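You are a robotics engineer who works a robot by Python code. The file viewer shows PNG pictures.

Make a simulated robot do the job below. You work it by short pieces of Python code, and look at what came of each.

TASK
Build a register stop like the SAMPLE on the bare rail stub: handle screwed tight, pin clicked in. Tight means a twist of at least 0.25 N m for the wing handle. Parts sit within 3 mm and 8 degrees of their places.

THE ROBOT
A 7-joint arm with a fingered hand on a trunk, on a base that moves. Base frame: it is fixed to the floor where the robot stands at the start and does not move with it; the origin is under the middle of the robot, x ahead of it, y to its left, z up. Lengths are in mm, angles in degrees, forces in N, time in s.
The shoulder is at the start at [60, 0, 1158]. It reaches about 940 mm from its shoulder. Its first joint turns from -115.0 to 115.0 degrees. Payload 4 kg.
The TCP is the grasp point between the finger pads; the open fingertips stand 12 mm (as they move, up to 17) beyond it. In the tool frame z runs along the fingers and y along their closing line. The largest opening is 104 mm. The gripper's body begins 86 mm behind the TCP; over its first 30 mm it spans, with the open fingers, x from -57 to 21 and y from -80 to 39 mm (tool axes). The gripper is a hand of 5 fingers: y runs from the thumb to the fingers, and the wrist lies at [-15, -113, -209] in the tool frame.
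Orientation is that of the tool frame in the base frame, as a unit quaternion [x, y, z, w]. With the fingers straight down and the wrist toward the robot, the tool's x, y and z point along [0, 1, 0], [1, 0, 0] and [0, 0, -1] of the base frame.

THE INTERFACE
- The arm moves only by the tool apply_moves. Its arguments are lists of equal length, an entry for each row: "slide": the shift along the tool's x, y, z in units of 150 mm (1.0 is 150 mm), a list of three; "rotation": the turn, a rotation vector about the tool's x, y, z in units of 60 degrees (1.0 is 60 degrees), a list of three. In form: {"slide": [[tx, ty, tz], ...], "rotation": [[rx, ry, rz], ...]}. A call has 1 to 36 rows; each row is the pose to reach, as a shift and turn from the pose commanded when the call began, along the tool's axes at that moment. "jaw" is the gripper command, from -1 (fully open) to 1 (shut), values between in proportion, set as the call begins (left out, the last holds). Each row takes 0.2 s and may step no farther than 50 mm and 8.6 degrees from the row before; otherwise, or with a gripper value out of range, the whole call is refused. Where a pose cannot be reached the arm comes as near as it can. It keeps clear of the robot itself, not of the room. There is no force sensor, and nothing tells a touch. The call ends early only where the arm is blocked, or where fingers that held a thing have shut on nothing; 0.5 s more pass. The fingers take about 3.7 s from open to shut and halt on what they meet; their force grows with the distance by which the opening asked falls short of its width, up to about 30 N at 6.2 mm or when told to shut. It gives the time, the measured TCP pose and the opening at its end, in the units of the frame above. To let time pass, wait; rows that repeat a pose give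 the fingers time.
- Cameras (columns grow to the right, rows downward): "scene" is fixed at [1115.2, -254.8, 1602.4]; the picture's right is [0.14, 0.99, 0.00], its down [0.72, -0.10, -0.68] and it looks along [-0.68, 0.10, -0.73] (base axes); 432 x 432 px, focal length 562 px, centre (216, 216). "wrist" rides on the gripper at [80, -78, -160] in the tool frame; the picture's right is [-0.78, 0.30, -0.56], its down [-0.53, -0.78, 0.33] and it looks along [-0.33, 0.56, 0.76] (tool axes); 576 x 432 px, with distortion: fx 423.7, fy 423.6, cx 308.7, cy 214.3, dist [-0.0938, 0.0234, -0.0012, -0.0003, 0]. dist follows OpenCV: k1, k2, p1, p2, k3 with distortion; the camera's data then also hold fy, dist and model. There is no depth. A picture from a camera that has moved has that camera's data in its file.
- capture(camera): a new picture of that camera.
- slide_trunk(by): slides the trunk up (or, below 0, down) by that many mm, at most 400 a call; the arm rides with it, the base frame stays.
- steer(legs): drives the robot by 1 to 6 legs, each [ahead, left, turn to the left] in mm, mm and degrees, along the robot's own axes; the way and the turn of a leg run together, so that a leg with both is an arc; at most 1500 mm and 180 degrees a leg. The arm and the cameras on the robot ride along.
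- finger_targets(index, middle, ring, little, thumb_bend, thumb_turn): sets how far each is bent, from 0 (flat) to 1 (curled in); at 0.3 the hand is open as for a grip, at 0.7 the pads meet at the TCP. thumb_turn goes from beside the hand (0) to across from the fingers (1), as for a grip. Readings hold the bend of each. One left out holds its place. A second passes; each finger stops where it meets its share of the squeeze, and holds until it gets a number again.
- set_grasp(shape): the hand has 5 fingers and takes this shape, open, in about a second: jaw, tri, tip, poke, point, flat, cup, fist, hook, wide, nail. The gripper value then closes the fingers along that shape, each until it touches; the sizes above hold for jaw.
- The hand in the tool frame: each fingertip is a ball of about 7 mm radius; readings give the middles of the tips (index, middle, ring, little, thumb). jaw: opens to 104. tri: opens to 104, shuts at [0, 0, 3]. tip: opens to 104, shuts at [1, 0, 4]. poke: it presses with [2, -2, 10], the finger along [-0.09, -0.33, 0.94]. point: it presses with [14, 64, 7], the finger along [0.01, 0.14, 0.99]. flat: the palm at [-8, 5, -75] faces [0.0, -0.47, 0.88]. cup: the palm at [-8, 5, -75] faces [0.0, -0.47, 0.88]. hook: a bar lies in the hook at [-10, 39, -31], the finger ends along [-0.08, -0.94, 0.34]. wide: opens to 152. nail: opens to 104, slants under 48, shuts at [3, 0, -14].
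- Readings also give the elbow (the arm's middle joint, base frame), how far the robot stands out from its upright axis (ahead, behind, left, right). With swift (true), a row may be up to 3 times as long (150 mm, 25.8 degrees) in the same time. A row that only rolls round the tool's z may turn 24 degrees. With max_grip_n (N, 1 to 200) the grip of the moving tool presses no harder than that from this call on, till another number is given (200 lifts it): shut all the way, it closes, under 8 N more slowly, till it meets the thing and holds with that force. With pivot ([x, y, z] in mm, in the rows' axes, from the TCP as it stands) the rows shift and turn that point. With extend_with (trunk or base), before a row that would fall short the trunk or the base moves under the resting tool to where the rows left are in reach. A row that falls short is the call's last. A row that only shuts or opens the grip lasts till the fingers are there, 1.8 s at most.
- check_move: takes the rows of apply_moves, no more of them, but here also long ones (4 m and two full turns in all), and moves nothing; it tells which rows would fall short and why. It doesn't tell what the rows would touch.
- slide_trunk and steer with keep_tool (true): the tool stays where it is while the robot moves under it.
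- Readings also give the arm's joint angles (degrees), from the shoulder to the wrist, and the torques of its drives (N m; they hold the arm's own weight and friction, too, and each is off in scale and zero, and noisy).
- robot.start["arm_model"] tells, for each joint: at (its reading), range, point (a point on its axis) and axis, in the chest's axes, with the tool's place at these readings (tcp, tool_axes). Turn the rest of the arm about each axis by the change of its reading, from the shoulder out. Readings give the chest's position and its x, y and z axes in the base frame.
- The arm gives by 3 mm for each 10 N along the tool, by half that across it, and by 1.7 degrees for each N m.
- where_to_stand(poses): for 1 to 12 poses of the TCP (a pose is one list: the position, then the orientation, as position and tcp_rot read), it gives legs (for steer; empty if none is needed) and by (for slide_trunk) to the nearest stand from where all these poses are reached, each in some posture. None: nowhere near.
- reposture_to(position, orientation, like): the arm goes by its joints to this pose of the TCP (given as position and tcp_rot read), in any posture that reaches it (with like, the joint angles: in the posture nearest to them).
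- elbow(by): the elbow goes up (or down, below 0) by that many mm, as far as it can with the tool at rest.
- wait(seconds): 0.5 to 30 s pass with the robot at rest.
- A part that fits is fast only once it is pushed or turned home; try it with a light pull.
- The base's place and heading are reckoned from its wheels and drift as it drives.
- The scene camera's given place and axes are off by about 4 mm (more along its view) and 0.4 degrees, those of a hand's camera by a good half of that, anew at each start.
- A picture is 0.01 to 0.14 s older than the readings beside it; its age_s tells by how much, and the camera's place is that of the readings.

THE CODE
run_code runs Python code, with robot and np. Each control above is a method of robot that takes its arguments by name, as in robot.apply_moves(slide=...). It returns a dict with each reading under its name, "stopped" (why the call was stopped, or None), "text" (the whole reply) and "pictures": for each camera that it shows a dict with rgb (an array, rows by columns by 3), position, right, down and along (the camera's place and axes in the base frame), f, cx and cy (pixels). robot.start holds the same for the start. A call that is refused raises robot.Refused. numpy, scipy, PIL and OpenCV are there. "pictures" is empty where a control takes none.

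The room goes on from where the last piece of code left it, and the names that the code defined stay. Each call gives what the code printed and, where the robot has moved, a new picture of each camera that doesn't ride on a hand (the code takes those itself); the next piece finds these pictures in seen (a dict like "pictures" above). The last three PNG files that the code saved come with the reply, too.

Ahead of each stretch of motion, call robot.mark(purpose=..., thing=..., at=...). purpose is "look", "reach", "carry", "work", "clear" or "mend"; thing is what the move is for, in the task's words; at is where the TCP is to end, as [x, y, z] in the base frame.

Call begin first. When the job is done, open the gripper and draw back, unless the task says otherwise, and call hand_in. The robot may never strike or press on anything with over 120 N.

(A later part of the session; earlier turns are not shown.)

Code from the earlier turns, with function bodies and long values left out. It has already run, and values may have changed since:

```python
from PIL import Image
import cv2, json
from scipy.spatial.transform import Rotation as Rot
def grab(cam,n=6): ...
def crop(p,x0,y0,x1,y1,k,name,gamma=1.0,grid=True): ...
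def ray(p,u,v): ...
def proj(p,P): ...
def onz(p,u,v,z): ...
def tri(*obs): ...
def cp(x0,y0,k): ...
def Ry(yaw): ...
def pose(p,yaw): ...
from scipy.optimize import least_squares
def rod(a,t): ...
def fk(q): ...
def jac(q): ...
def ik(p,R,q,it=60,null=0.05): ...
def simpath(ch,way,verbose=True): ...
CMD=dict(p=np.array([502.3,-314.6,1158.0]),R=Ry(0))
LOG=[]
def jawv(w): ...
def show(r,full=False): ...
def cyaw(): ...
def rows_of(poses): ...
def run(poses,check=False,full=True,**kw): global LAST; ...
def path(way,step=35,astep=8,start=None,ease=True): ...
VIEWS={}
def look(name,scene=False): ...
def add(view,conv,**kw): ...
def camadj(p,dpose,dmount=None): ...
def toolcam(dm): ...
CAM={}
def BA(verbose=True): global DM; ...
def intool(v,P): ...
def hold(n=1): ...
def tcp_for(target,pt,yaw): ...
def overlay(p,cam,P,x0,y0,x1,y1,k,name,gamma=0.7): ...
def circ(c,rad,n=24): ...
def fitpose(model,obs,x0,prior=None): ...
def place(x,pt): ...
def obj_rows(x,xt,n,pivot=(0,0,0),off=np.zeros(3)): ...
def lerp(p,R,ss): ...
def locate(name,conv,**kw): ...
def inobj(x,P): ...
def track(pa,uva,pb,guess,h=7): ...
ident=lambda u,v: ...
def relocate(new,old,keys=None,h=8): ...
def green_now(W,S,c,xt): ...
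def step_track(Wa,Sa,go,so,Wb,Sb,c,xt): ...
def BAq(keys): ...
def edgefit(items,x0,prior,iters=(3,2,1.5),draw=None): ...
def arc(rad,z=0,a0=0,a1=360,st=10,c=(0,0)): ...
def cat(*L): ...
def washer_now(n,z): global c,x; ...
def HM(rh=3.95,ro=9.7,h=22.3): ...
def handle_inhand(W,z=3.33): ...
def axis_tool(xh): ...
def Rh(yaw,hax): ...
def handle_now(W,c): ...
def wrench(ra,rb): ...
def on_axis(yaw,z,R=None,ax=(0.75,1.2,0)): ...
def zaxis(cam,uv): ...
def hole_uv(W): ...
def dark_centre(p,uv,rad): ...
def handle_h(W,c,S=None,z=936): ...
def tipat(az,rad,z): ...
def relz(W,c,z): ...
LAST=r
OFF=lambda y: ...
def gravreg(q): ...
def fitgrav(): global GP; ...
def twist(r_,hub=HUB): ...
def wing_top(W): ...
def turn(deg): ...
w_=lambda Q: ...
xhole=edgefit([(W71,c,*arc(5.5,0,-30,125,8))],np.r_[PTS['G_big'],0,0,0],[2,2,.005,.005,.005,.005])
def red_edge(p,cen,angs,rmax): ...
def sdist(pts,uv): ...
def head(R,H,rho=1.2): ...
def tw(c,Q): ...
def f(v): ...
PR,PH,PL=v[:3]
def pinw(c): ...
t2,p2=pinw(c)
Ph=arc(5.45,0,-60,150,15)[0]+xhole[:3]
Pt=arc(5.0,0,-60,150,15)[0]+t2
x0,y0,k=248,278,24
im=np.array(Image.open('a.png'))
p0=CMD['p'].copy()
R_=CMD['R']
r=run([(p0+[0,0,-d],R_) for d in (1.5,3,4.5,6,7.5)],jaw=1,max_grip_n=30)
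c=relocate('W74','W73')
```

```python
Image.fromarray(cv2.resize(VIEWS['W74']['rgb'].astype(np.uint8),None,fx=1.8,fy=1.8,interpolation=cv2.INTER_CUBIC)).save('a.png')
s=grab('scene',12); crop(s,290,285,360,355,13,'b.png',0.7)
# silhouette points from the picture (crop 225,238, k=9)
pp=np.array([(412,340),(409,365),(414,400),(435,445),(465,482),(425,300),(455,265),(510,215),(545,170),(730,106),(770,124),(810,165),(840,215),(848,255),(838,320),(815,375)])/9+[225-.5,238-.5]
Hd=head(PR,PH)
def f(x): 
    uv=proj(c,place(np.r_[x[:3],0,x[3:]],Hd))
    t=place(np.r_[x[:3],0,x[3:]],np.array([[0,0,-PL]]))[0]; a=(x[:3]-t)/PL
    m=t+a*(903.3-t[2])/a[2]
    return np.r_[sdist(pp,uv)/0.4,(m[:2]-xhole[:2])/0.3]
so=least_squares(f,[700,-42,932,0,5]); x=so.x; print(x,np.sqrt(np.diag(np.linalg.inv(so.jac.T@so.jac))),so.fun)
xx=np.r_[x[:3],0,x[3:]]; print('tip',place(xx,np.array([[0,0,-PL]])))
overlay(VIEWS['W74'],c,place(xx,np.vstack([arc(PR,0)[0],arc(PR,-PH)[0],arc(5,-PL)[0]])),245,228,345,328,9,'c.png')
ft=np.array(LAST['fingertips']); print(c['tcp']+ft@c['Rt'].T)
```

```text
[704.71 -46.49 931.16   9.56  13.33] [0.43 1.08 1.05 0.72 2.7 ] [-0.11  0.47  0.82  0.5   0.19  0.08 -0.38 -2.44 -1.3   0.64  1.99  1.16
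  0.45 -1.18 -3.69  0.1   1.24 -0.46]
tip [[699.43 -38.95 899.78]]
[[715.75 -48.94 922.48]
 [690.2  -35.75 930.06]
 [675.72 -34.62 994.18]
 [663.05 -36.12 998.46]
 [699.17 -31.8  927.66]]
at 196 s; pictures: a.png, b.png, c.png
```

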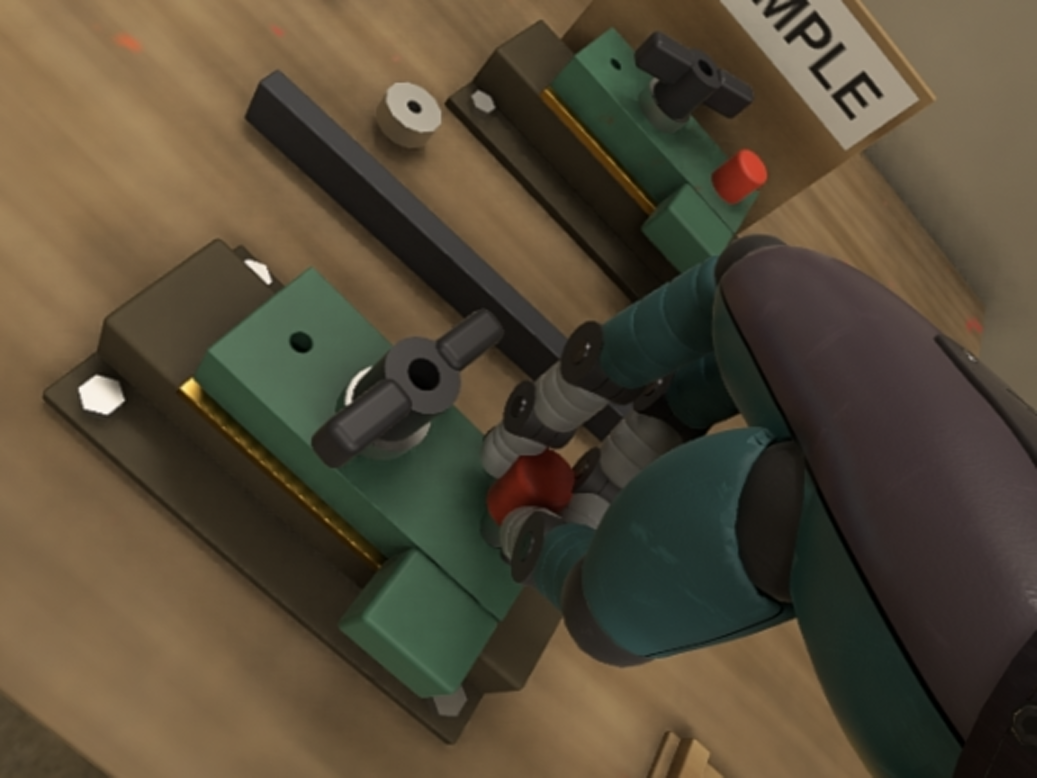

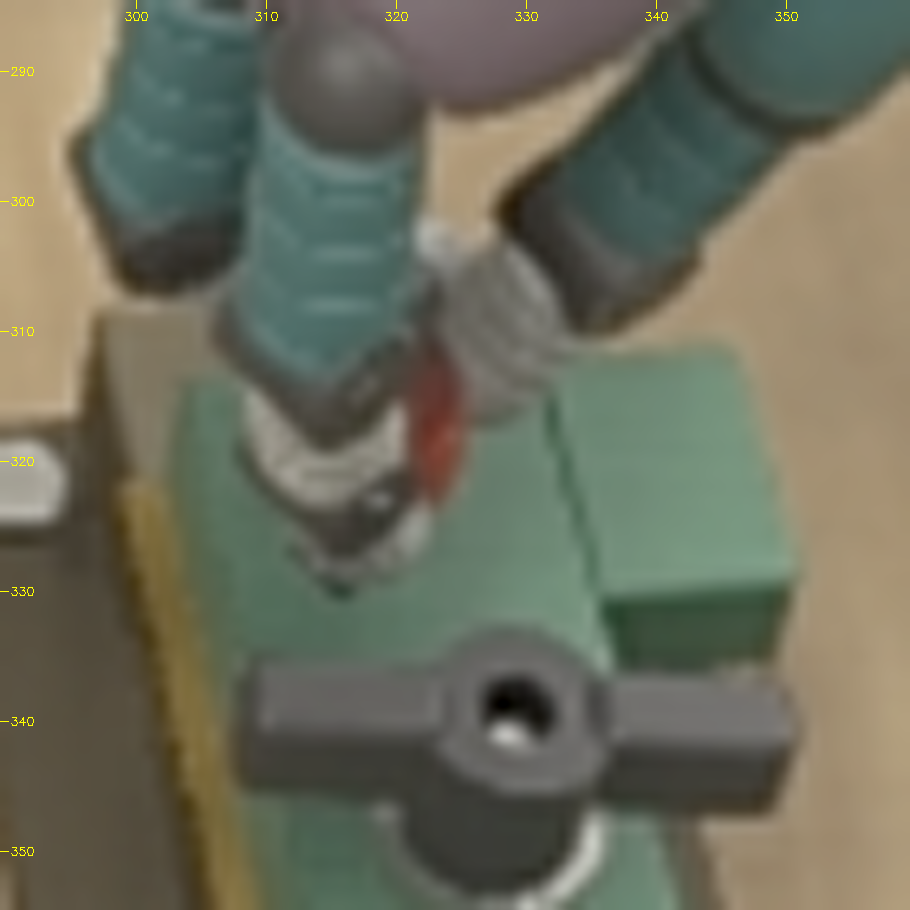

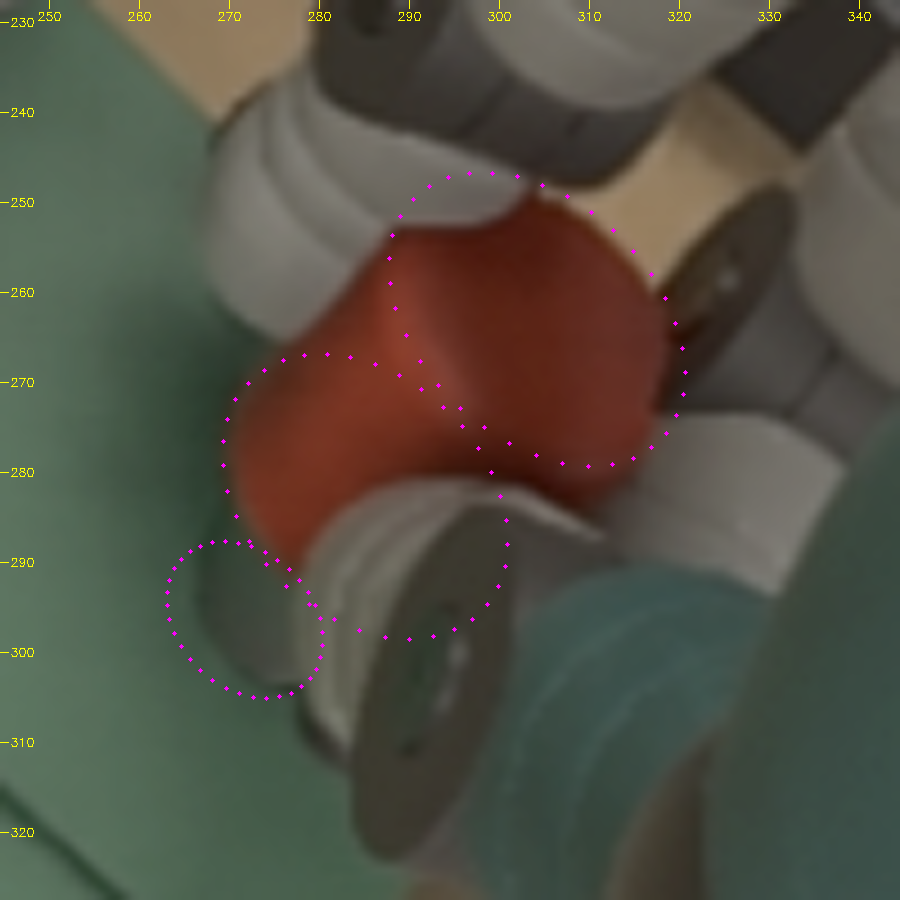

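```python
tipw=place(xx,np.array([[0,0,-PL]]))[0]; topw=xx[:3].copy(); a=(topw-tipw)/PL
rv=np.cross(a,[0,0,1.]); ang=np.arcsin(np.linalg.norm(rv)); rv=rv/np.linalg.norm(rv); print(np.degrees(ang),rv)
M=np.array([699.7,-39.65,902.0]); off=np.array([-1.2,1.1,0.8]); tcp74=c['tcp'].copy(); R74=CMD['R']
def pose_f(f,push):
    d=Rot.from_rotvec(rv*ang*f); return (M+d.apply(tcp74-M)-off-[0,0,push], d*R74)
rows=[pose_f(0.05,4),pose_f(0.15,2.0),pose_f(0.3,1.5),pose_f(0.45,1.5),pose_f(0.6,1.5)]
for p_,_ in rows: print(p_)
print([ (l[1]['time'],l[1]['fingertips'][0],l[1]['fingertips'][1],l[1]['fingertips'][4],l[1]['bend']) for l in LOG if l[1].get('shape')=='tri'][-9:])
run(rows+[pose_f(1,1.5),pose_f(1,15)],check=True)
```

```text
16.355556827758825 [-0.82 -0.57  0.  ]
[702.26 -38.2  923.33]
[701.83 -37.59 925.29]
[701.19 -36.68 925.67]
[700.56 -35.77 925.52]
[699.92 -34.87 925.31]
[(183.0, [8.1, 23.5, 3.4], [-8.1, 23.8, 4.6], [0.3, -23.5, 3.2], [0.57, 0.57, 0.95, 0.96, 0.58, 1.0]), (184.4, [9.3, 21.4, 4.4], [-8.6, 15.4, 1.6], [1.4, -10.9, 1.1], [0.58, 0.65, 0.98, 0.99, 0.64, 1.0]), (186.2, [9.1, 19.9, 4.1], [-8.8, 21.0, 3.6], [-0.9, -22.2, 2.4], [0.6, 0.6, 0.95, 0.96, 0.6, 1.0]), (187.9, [10.6, 8.8, 4.0], [-7.7, 10.0, 3.5], [-0.6, -14.4, 3.1], [0.68, 0.69, 0.99, 1.0, 0.65, 1.0]), (189.4, [8.7, 9.9, 3.6], [-8.7, 9.3, 3.6], [-0.2, -14.0, 3.8], [0.67, 0.68, 1.0, 1.0, 0.65, 1.0]), (192.1, [9.0, 9.9, 5.4], [-8.7, 9.3, 3.6], [-0.2, -14.0, 3.8], [0.67, 0.68, 1.0, 1.0, 0.66, 1.0]), (192.9, [9.0, 9.9, 5.4], [-8.7, 9.3, 3.6], [-0.2, -14.0, 3.8], [0.67, 0.68, 1.0, 1.0, 0.66, 1.0]), (194.3, [9.2, 9.8, 3.8], [-8.7, 9.3, 3.6], [-0.2, -14.0, 3.8], [0.67, 0.68, 1.0, 1.0, 0.66, 1.0]), (195.5, [12.2, 13.7, 6.2], [-10.6, -3.5, -2.1], [-1.1, -5.9, 0.3], [0.61, 0.74, 1.0, 1.0, 0.68, 1.0])]
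every row is in reach
fingertips at the last pose, as now bent (base frame): [[711.0, -44.0, 911.0], [684.0, -30.0, 911.0], [660.0, -14.0, 970.0], [647.0, -15.0, 972.0], [694.0, -26.0, 909.0]]
at 196 s; pictures: scene
```

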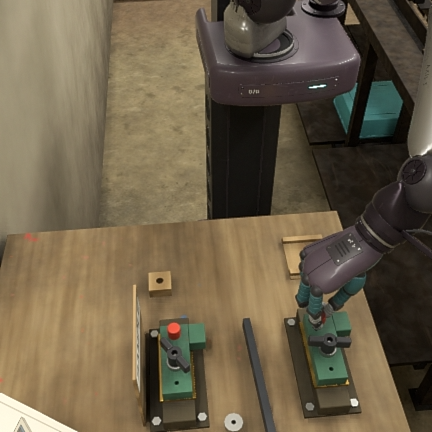

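```python
robot.mark(purpose='mend',thing='pin',at=[float(v) for v in pose_f(1,1.5)[0]])
r=run(rows,max_grip_n=10)
w=twist(r,(0,0,0))
look('W75'); c=relocate('W75','W74')
crop(VIEWS['W75'],245,228,345,328,9,'a.png',0.7)
s=grab('scene',12); crop(s,290,285,360,355,13,'b.png',0.7)
```

```text
t 196.9 stop None pos [698.9, -33.9, 926.9] cmd [699.92 -34.87 925.31] ypr [-80.6  -10.26   4.35] cmdyaw -80.5 open 2.9
  q [-54.4, 69.0, -59.2, 91.8, 9.4, 42.1, 94.4] tau [-0.19, -15.13, -7.42, -2.27, -0.62, 0.08, 0.07] 
  tips [[11.8, 14.9, 5.5], [-9.8, -1.6, -0.6], [-24.2, -5.1, -66.4], [-37.0, -5.0, -70.8], [-0.1, -7.4, 0.8]] [0.6, 0.73, 1.0, 1.0, 0.68, 1.0] chest [116.1, -26.7, 1158.3]
d [0.09 1.11 0.48 0.64 0.01 0.26 0.02] wrench [-0.63 -0.53 -1.43 -0.04 -0.01 -0.07] sd [0.6  0.53 0.79 0.08 0.08 0.08]
lost S_handle 0.2
lost G_c2 0.26
W75 d [ 1.58  0.43 -0.25  0.21 -0.08 -0.09] tcp [698.86 -32.86 927.02] tcp-cmd [-1.07  2.    1.72] res 1.71
at 197 s; pictures: scene, a.png, b.png
```

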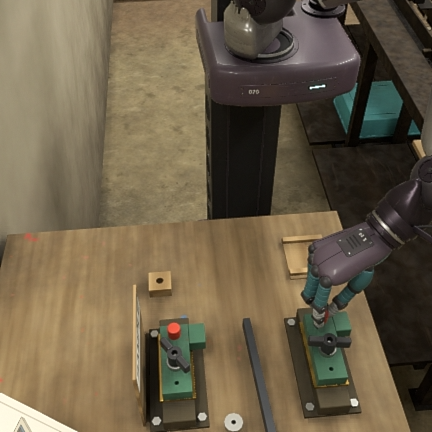

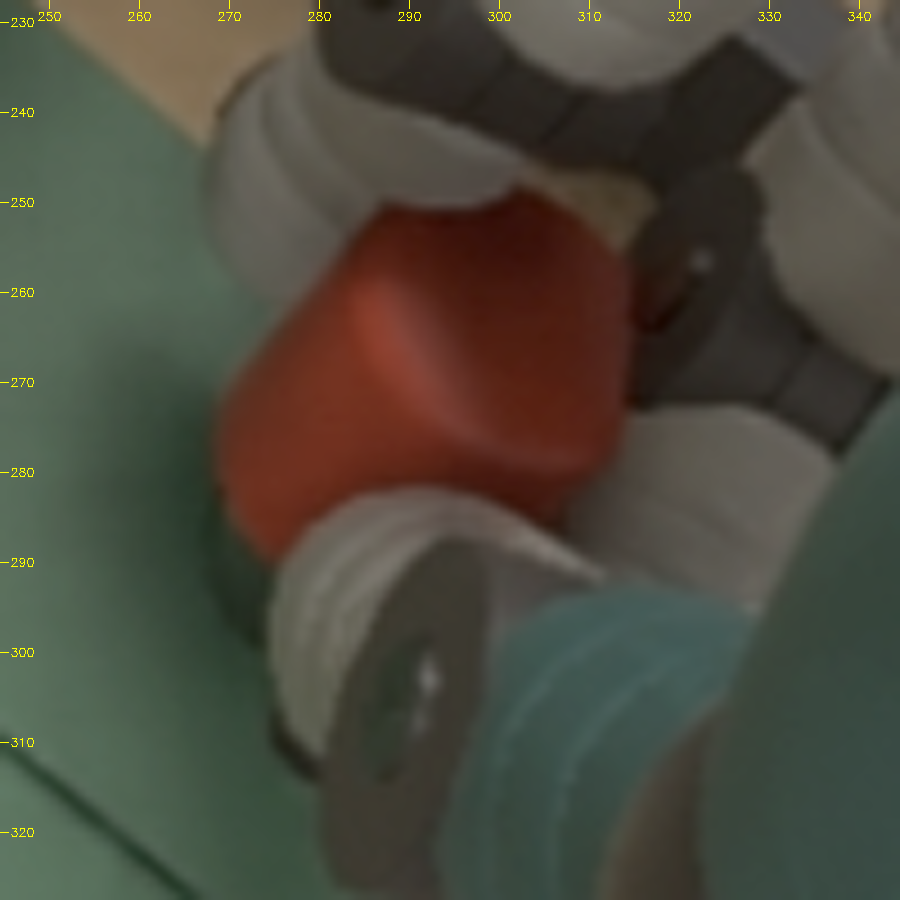

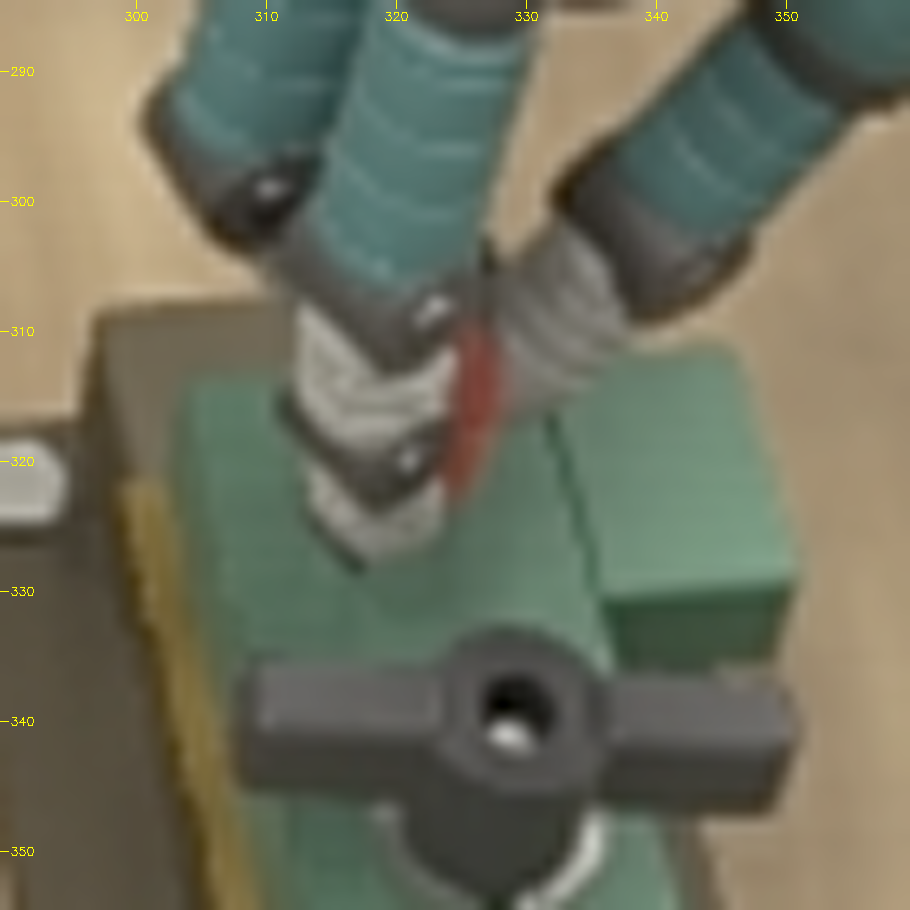

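```python
def pinfit(name,sil,topc,x0,draw='c.png'):
    c=CAM[name]
    pp=np.array(sil)/9+[245-.5,228-.5]; pt=np.array(topc)/9+[245-.5,228-.5]
    ring=arc(PR-0.4,-0.4,st=3)[0]
    def f(x):
        X=np.r_[x[:3],0,x[3:]]
        t=place(X,np.array([[0,0,-PL]]))[0]; a=(x[:3]-t)/PL; m=t+a*(903.3-t[2])/a[2]
        return np.r_[sdist(pp,proj(c,place(X,Hd)))/0.4, sdist(pt,proj(c,place(X,ring)))/0.8,(m[:2]-xhole[:2])/0.3]
    so=least_squares(f,x0,loss='soft_l1'); x=so.x; X=np.r_[x[:3],0,x[3:]]
    print('top',x[:3],'tilt',x[3:],'sd',np.sqrt(np.diag(np.linalg.inv(so.jac.T@so.jac))),'res',so.fun,'tip',place(X,np.array([[0,0,-PL]])))
    overlay(VIEWS[name],c,np.vstack([place(X,np.vstack([arc(PR,0)[0],arc(PR,-PH)[0]])),arc(5.45,0,0,150)[0]+xhole[:3]]),245,228,345,328,9,draw)
    return X
X=pinfit('W75',[(216,440),(217,480),(232,520),(255,555),(228,400),(265,355),(305,305),(345,250),(535,190),(570,210),(605,240),(615,450),(575,500)],[(400,350),(450,415),(500,450),(560,465)],[701,-42,930,3,5])
```

```text
top [702.99 -41.69 930.47] tilt [6.83 4.6 ] sd [0.33 0.73 0.78 0.77 1.48] res [ 0.87  1.56  1.39  1.25  0.38 -0.89 -1.09 -0.44  1.42  1.49  1.52 -0.82
  0.22 -1.53 -0.28  0.78  1.43  0.28  0.56] tip [[699.11 -39.07 898.1 ]]
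at 197 s; pictures: c.png
```

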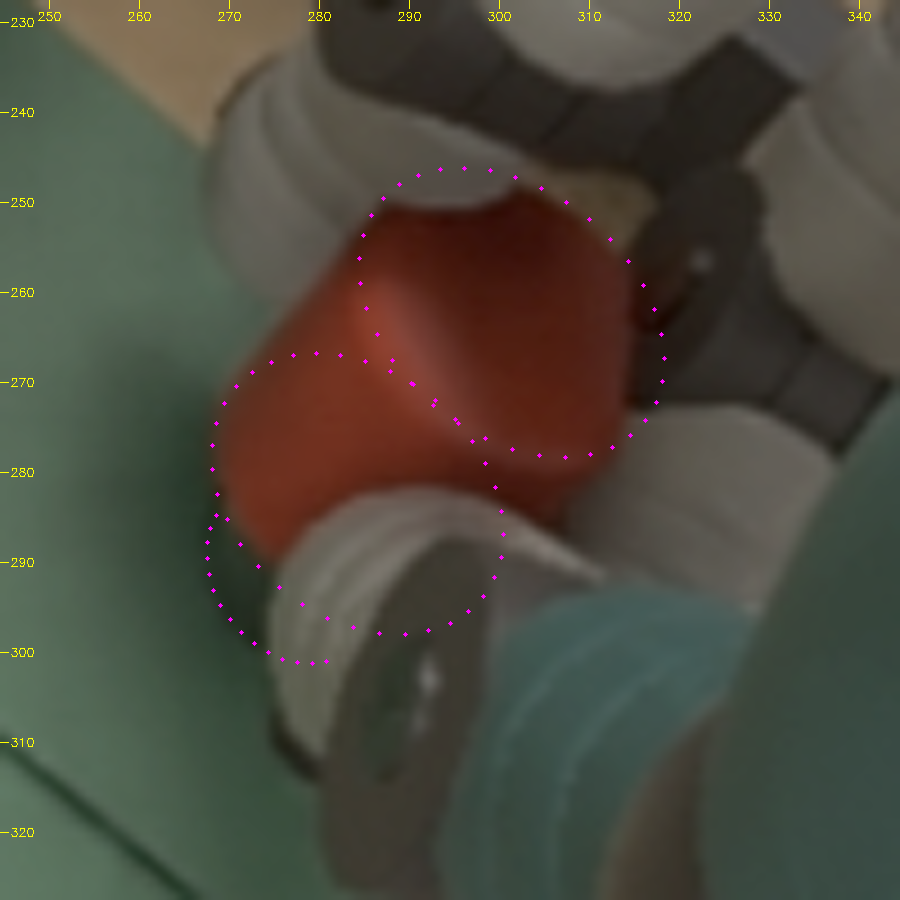

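```python
def aim(X,c):
    global rv,ang,tcp74,R74
    a=X[:3]-M; a/=np.linalg.norm(a); rv=np.cross(a,[0,0,1.]); ang=np.arcsin(np.linalg.norm(rv)); rv=rv/np.linalg.norm(rv); print(np.degrees(ang),rv)
    tcp74=c['tcp'].copy(); R74=CMD['R']
M=np.array([699.65,-39.65,901.0]); off=np.array([-1.15,1.8,1.1]); aim(X,c)
rows=[pose_f(0.3,0.8),pose_f(0.6,1.0),pose_f(0.9,1.5),pose_f(0.9,2.7),pose_f(0.9,4)]
r=run(rows)
w=twist(r,(0,0,0))
look('W76'); c=relocate('W76','W75')
crop(VIEWS['W76'],245,228,345,328,9,'a.png',0.7)
s=grab('scene',12); crop(s,290,285,360,355,13,'b.png',0.7)
```

```text
7.5606656038021915 [-0.52 -0.85  0.  ]
t 198.2 stop None pos [693.8, -31.1, 923.1] cmd [697.4  -33.07 921.24] ypr [-81.52 -15.17   9.55] cmdyaw -81.6 open 2.9
  q [-59.6, 73.9, -62.2, 94.7, 9.8, 38.5, 101.4] tau [0.57, -14.5, -7.07, -1.26, -0.47, 0.06, 0.04] 
  tips [[13.1, 14.9, 7.2], [-9.8, -1.6, -0.6], [-24.2, -5.1, -66.4], [-37.0, -5.0, -70.8], [-0.1, -7.4, 0.8]] [0.6, 0.73, 1.0, 1.0, 0.67, 1.0] chest [115.9, -26.7, 1158.3]
d [0.85 1.41 1.18 0.8  0.15 0.2  0.02] wrench [ 0.36 -1.6  -3.66 -0.02 -0.01 -0.1 ] sd [0.65 0.56 0.78 0.08 0.08 0.1 ]
W76 d [-0.31  0.11  0.15 -0.06 -0.08 -0.06] tcp [695.76 -30.48 923.93] tcp-cmd [-1.65  2.59  2.69] res 1.64
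at 198 s; pictures: scene, a.png, b.png
```

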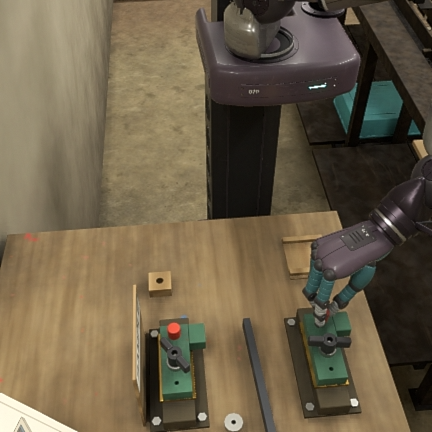

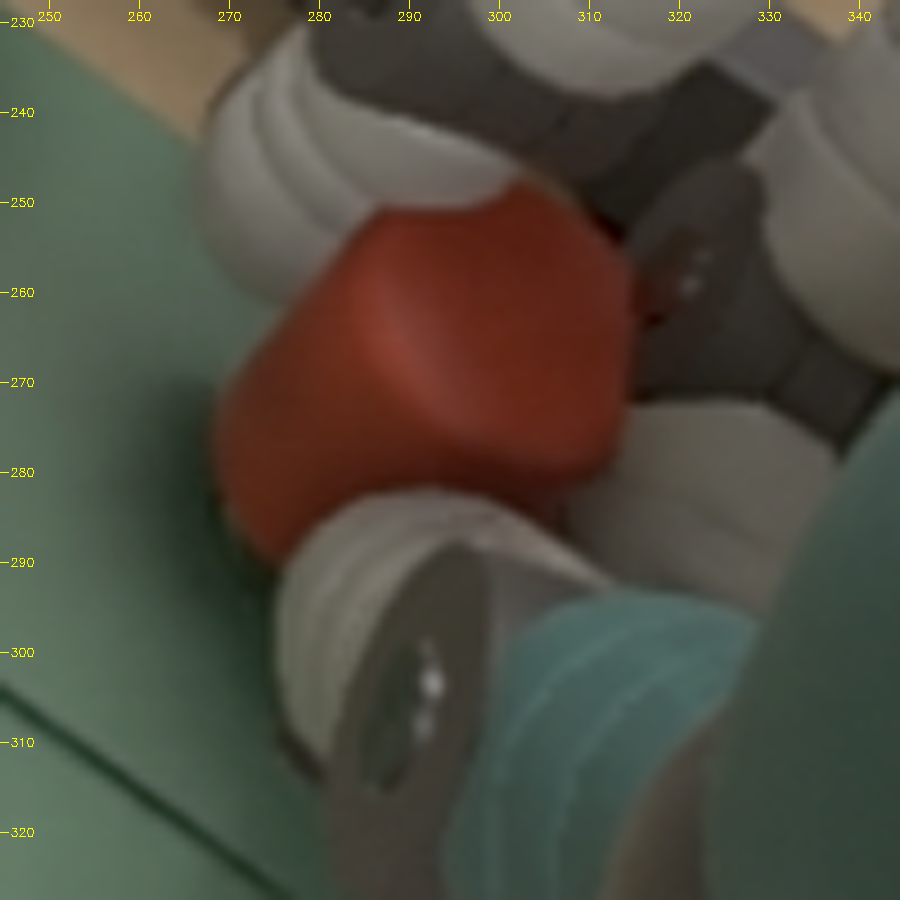

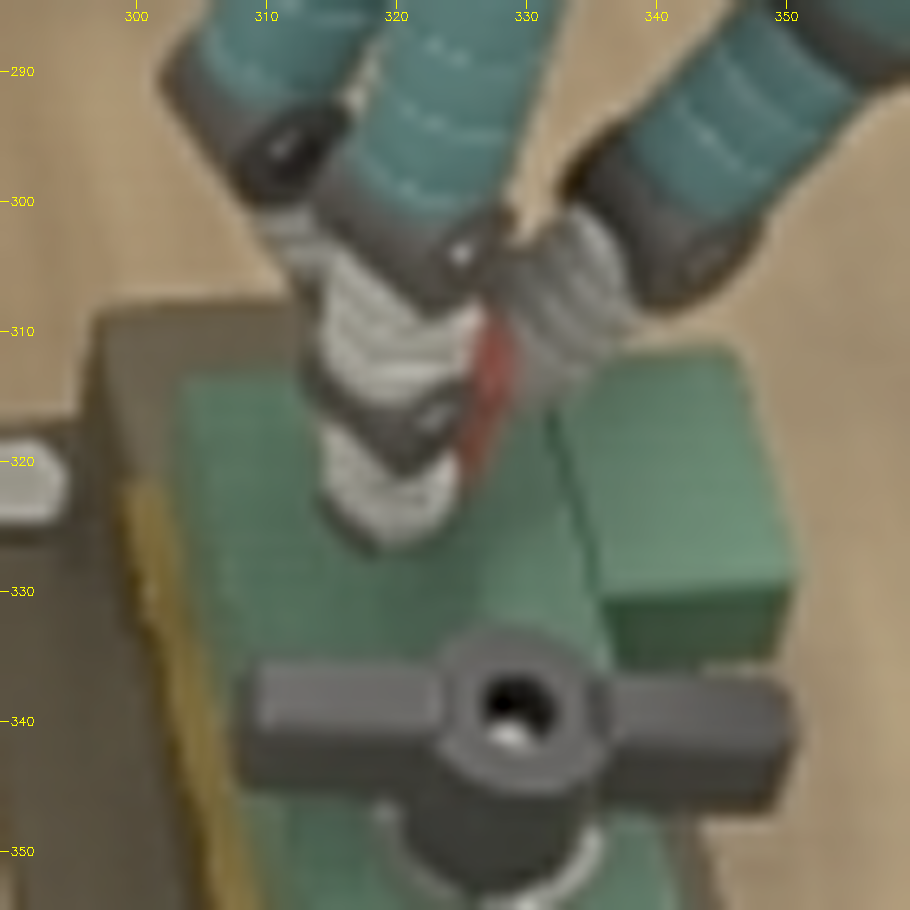

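```python
X=pinfit('W76',[(214,440),(216,480),(231,520),(255,555),(226,400),(263,355),(303,305),(343,250),(535,183),(570,205),(605,237),(615,450),(575,500)],[(400,355),(450,420),(500,455),(560,470)],[700,-40,928,1,1])
ft=np.array(LAST['fingertips']); print(c['tcp']+ft@c['Rt'].T)
```

```text
top [699.19 -38.96 928.42] tilt [-1.26 -1.16] sd [0.21 0.71 0.75 0.75 1.44] res [ 1.02  2.    2.18  2.02 -0.4  -2.29 -1.61  0.35  2.46  1.88  1.44 -1.86
  0.41 -0.96 -0.17  0.6   1.1   0.32  0.65] tip [[699.91 -39.62 895.73]]
[[711.98 -43.96 923.14]
 [685.91 -30.63 922.48]
 [658.02 -14.64 981.77]
 [644.73 -16.08 983.9 ]
 [694.8  -23.62 921.2 ]]
at 198 s; pictures: c.png
```

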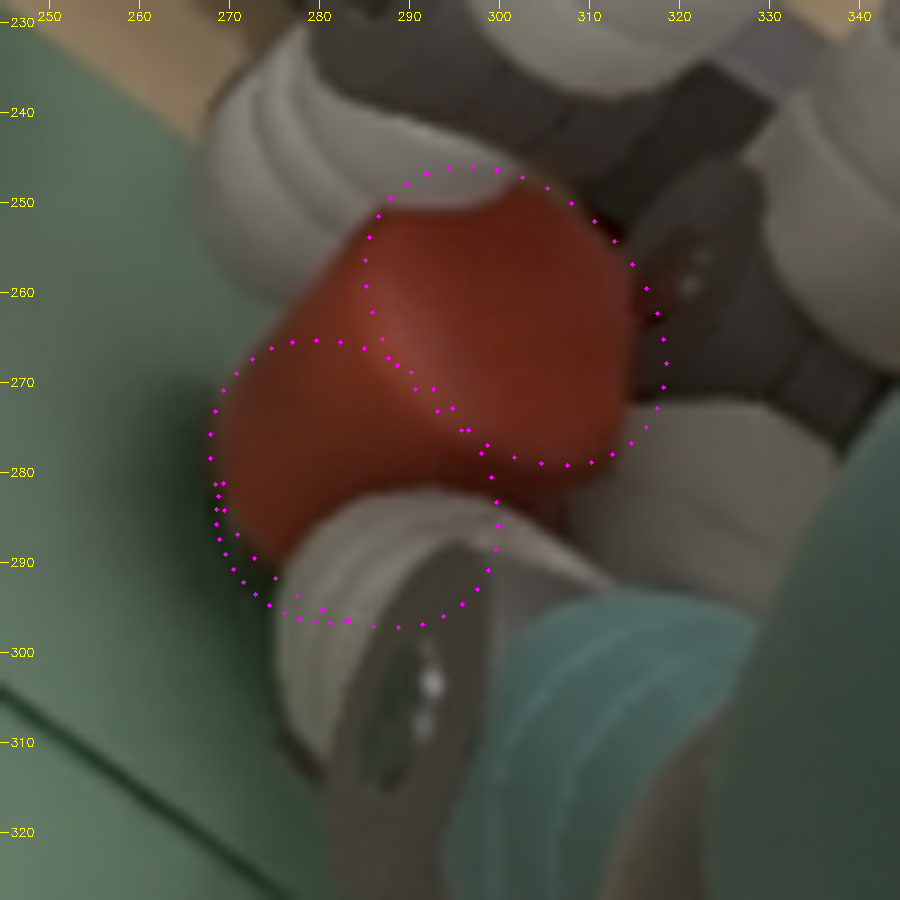

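```python
robot.mark(purpose='work',thing='pin',at=[696,-31,916.5])
p0=CMD['p'].copy(); R_=CMD['R']
r=run([(p0+[0.2,-0.1,-d],R_) for d in (1.5,3,4.5,6)])
w=twist(r,(0,0,0))
look('W77'); c=relocate('W77','W76')
crop(VIEWS['W77'],245,228,345,328,9,'a.png',0.7)
s=grab('scene',12); crop(s,290,285,360,355,13,'b.png',0.7)
```

```text
t 199.3 stop None pos [695.2, -30.1, 918.2] cmd [697.6  -33.17 915.24] ypr [-81.78 -15.27   9.69] cmdyaw -81.6 open 3.8
  q [-59.4, 74.5, -62.0, 94.4, 9.9, 38.4, 101.7] tau [0.45, -13.25, -4.5, -1.75, 0.16, -0.28, -0.02] 
  tips [[12.1, 15.0, 6.4], [-9.8, -1.6, -0.6], [-24.2, -5.1, -66.4], [-37.0, -5.0, -70.8], [-0.1, -7.4, 0.8]] [0.6, 0.73, 1.0, 1.0, 0.67, 1.0] chest [116.6, -26.2, 1158.2]
d [ 0.73  2.72  3.76  0.24  0.78 -0.15 -0.04] wrench [  2.25  -1.19 -10.15  -0.02   0.01  -0.1 ] sd [0.65 0.56 0.78 0.08 0.08 0.1 ]
W77 d [ 0.28  0.16 -0.73  0.09 -0.06 -0.02] tcp [696.03 -30.54 920.07] tcp-cmd [-1.57  2.63  4.83] res 1.61
at 199 s; pictures: scene, a.png, b.png
```

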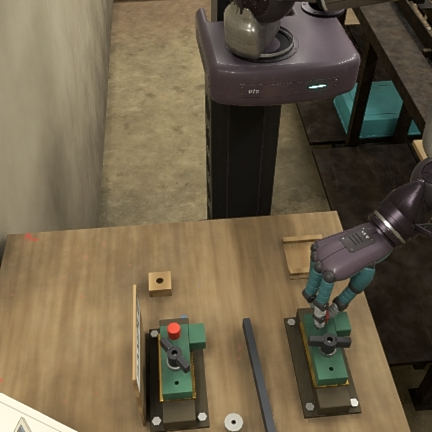

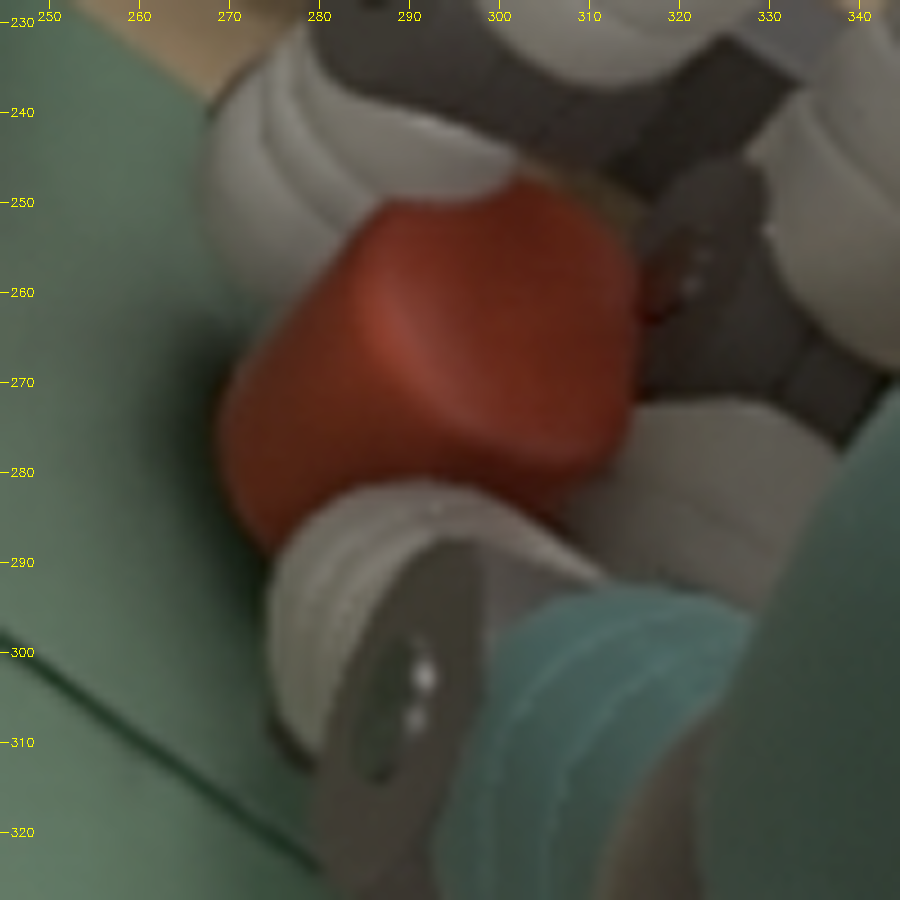

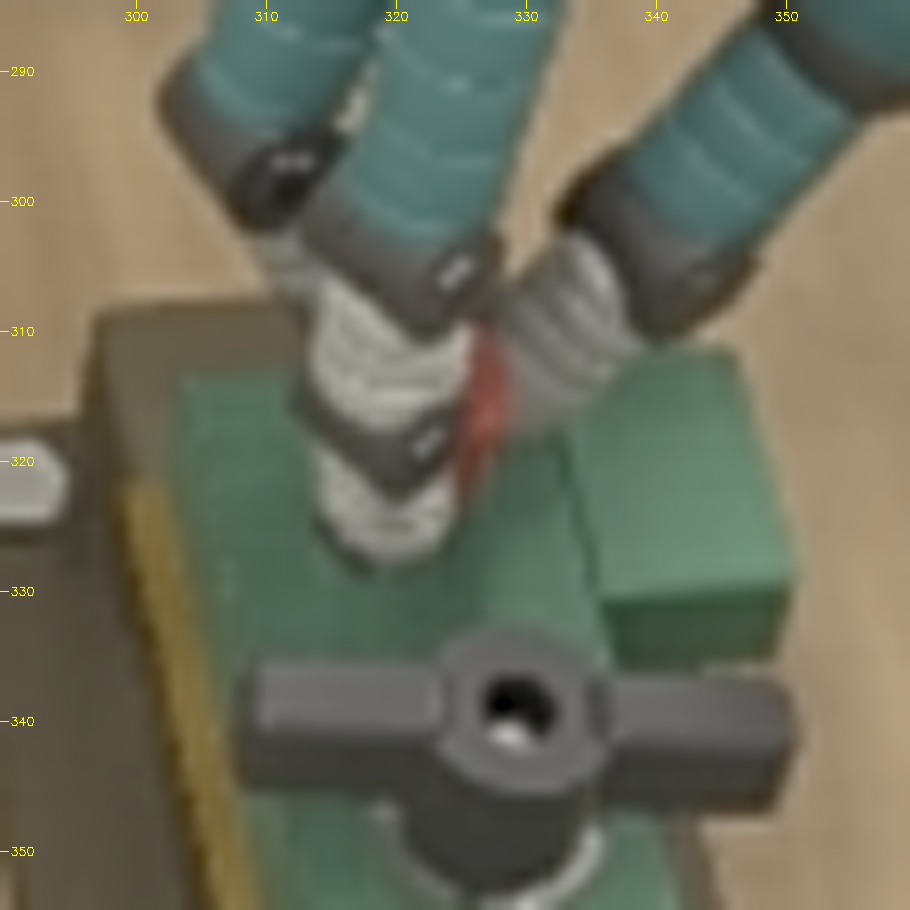

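```python
p0=CMD['p'].copy(); R_=CMD['R']
r=run([(p0+[0,0,-d],R_) for d in (1.5,3,4.5,5.5)])
w=twist(r,(0,0,0))
look('W78'); c=relocate('W78','W77')
crop(VIEWS['W78'],245,228,345,328,9,'a.png',0.7)
s=grab('scene',12); crop(s,290,285,360,355,13,'b.png',0.7)
ft=np.array(LAST['fingertips']); print(c['tcp']+ft@c['Rt'].T)
```

```text
t 200.3 stop None pos [694.4, -31.4, 917.2] cmd [697.6  -33.17 909.74] ypr [-81.67 -15.28   9.79] cmdyaw -81.6 open 4.4
  q [-59.3, 74.9, -61.8, 94.4, 10.1, 38.0, 101.9] tau [0.06, -12.52, -2.85, -0.56, 0.43, -0.12, -0.05] 
  tips [[12.9, 16.5, 6.2], [-10.3, -0.7, -1.1], [-24.2, -5.1, -66.4], [-37.0, -5.0, -70.8], [0.5, -5.8, 0.8]] [0.6, 0.73, 1.0, 1.0, 0.67, 1.0] chest [116.3, -26.1, 1158.2]
d [ 0.34  3.47  5.41  1.37  1.05  0.01 -0.07] wrench [  1.07  -1.13 -13.17  -0.01  -0.06  -0.09] sd [0.65 0.56 0.78 0.08 0.08 0.1 ]
W78 d [ 0.26  1.19  0.03  0.01 -0.06 -0.04] tcp [695.89 -31.24 916.69] tcp-cmd [-1.71  1.93  6.95] res 1.66
[[711.94 -46.05 917.32]
 [685.59 -32.23 915.84]
 [657.98 -15.29 974.38]
 [644.68 -16.72 976.47]
 [695.75 -25.8  914.47]]
at 200 s; pictures: scene, a.png, b.png
```

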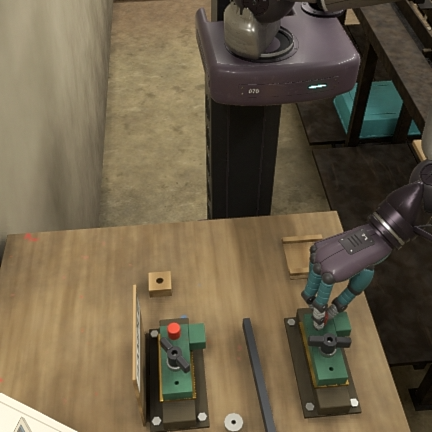

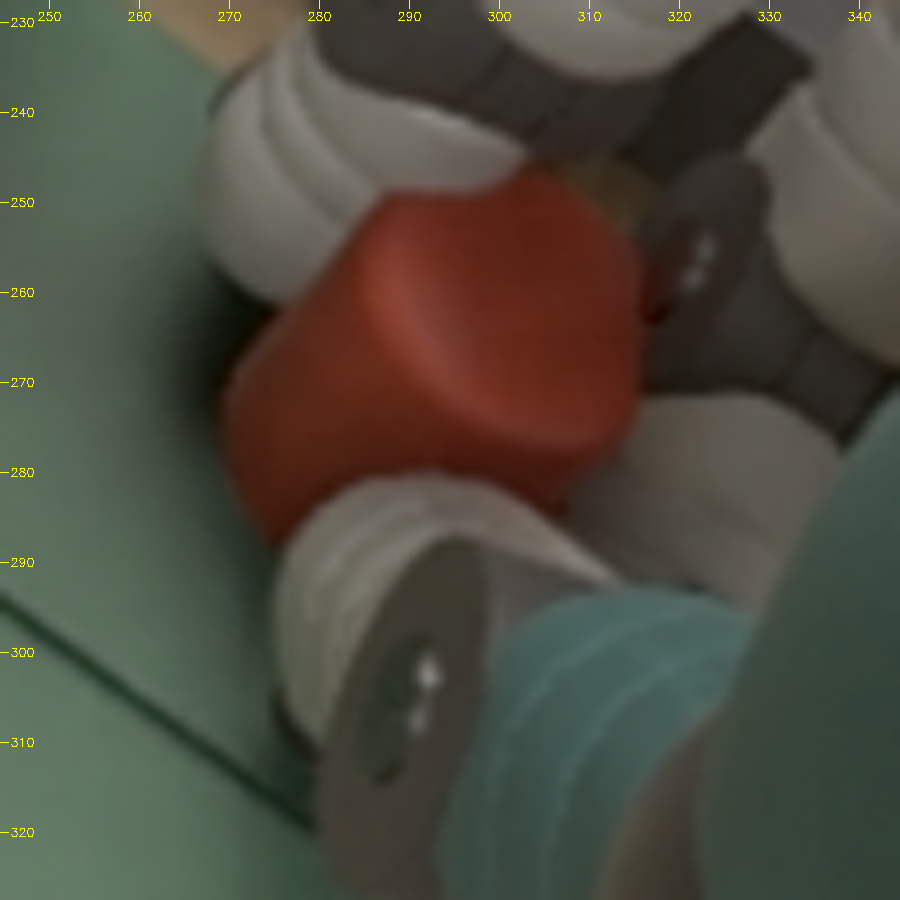

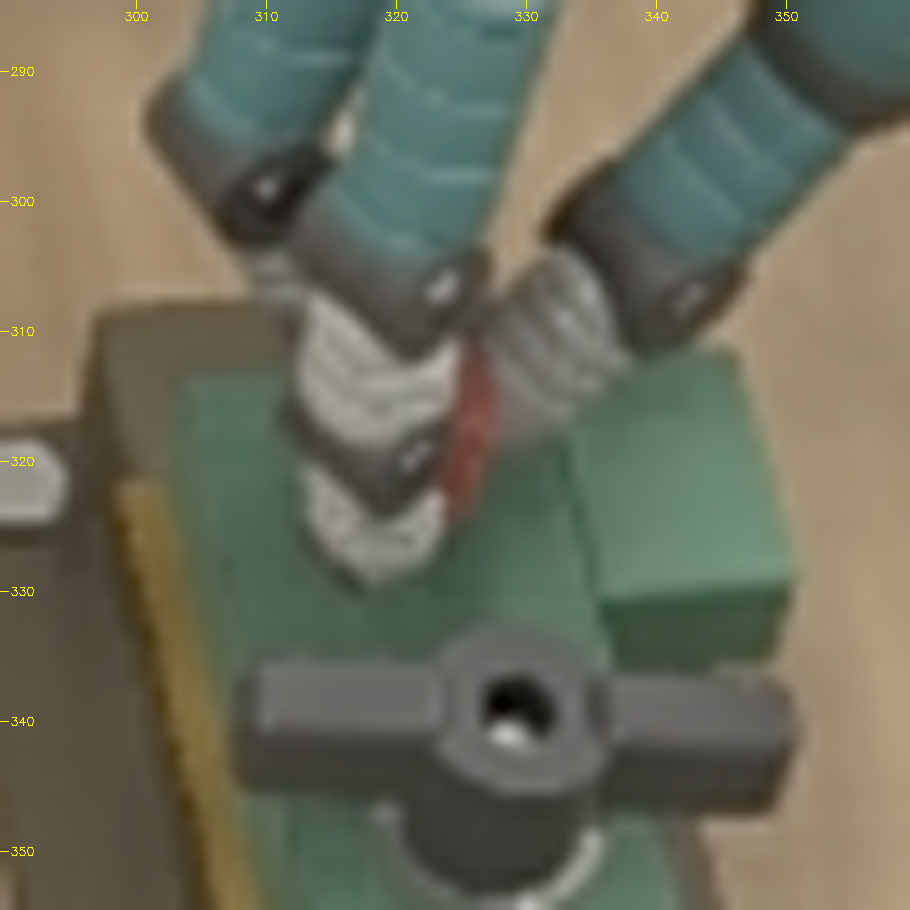

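```python
X=pinfit('W78',[(222,425),(225,465),(240,505),(262,540),(234,388),(270,342),(310,292),(350,237),(548,168),(585,193),(615,225),(622,440),(585,485)],[(405,335),(455,400),(505,432),(565,445)],[700,-40,922,0,0])
```

```text
top [699.88 -39.42 922.92] tilt [0.73 0.04] sd [0.24 0.65 0.67 0.77 1.4 ] res [ 1.2   1.38  1.26  1.36  0.29 -0.89 -1.1  -0.45  3.05  2.36  1.2  -0.42
  0.31 -1.07  0.09  0.63  0.77 -0.05  0.84] tip [[699.46 -39.4  890.22]]
at 200 s; pictures: c.png
```

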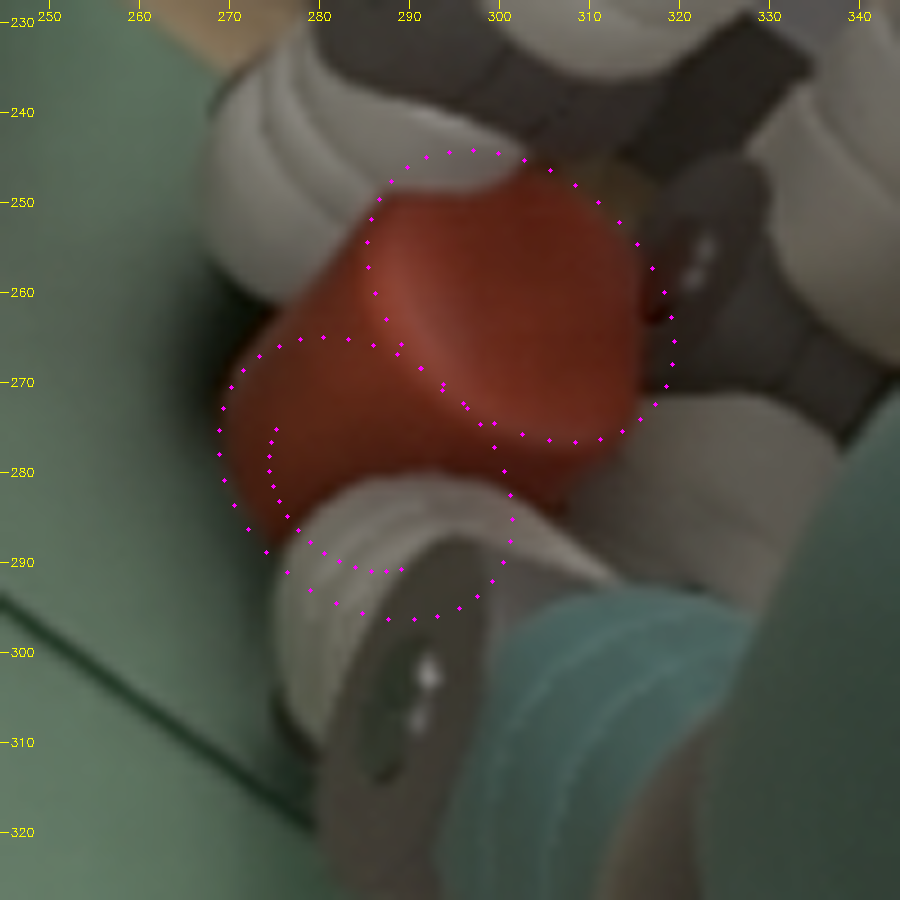

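```python
p0=CMD['p'].copy(); R_=CMD['R']
r=run([(p0+[0,0.15*d,-d],R_) for d in (1.5,3,4.5)])
w=twist(r,(0,0,0))
look('W79'); c=relocate('W79','W78')
crop(VIEWS['W79'],245,228,345,328,9,'a.png',0.7)
s=grab('scene',12); crop(s,290,285,360,355,13,'b.png',0.7)
ft=np.array(LAST['fingertips']); print(c['tcp']+ft@c['Rt'].T)
```

```text
t 201.3 stop None pos [694.7, -31.3, 913.9] cmd [697.6  -32.5  905.24] ypr [-81.67 -15.28   9.79] cmdyaw -81.6 open 3.5
  q [-59.4, 75.1, -61.8, 94.3, 10.2, 38.0, 102.2] tau [0.77, -9.86, 0.35, 0.22, 1.06, 0.08, -0.2] 
  tips [[12.2, 17.1, 7.5], [-10.6, 0.4, -1.5], [-24.2, -5.1, -66.4], [-37.0, -5.0, -70.8], [1.3, -5.2, 1.1]] [0.58, 0.73, 1.0, 1.0, 0.67, 1.0] chest [116.7, -25.2, 1158.9]
d [ 1.05  6.15  8.62  2.13  1.68  0.21 -0.22] wrench [  1.44  -2.43 -21.61  -0.02  -0.04  -0.1 ] sd [0.66 0.56 0.78 0.08 0.08 0.1 ]
W79 d [-0.22  0.71 -0.94  0.09 -0.02 -0.11] tcp [695.39 -30.05 915.92] tcp-cmd [-2.21  2.45 10.68] res 1.76
[[711.13 -45.85 915.41]
 [684.87 -32.05 915.65]
 [657.26 -14.15 973.48]
 [643.96 -15.6  975.52]
 [696.17 -25.1  913.71]]
at 201 s; pictures: scene, a.png, b.png
```

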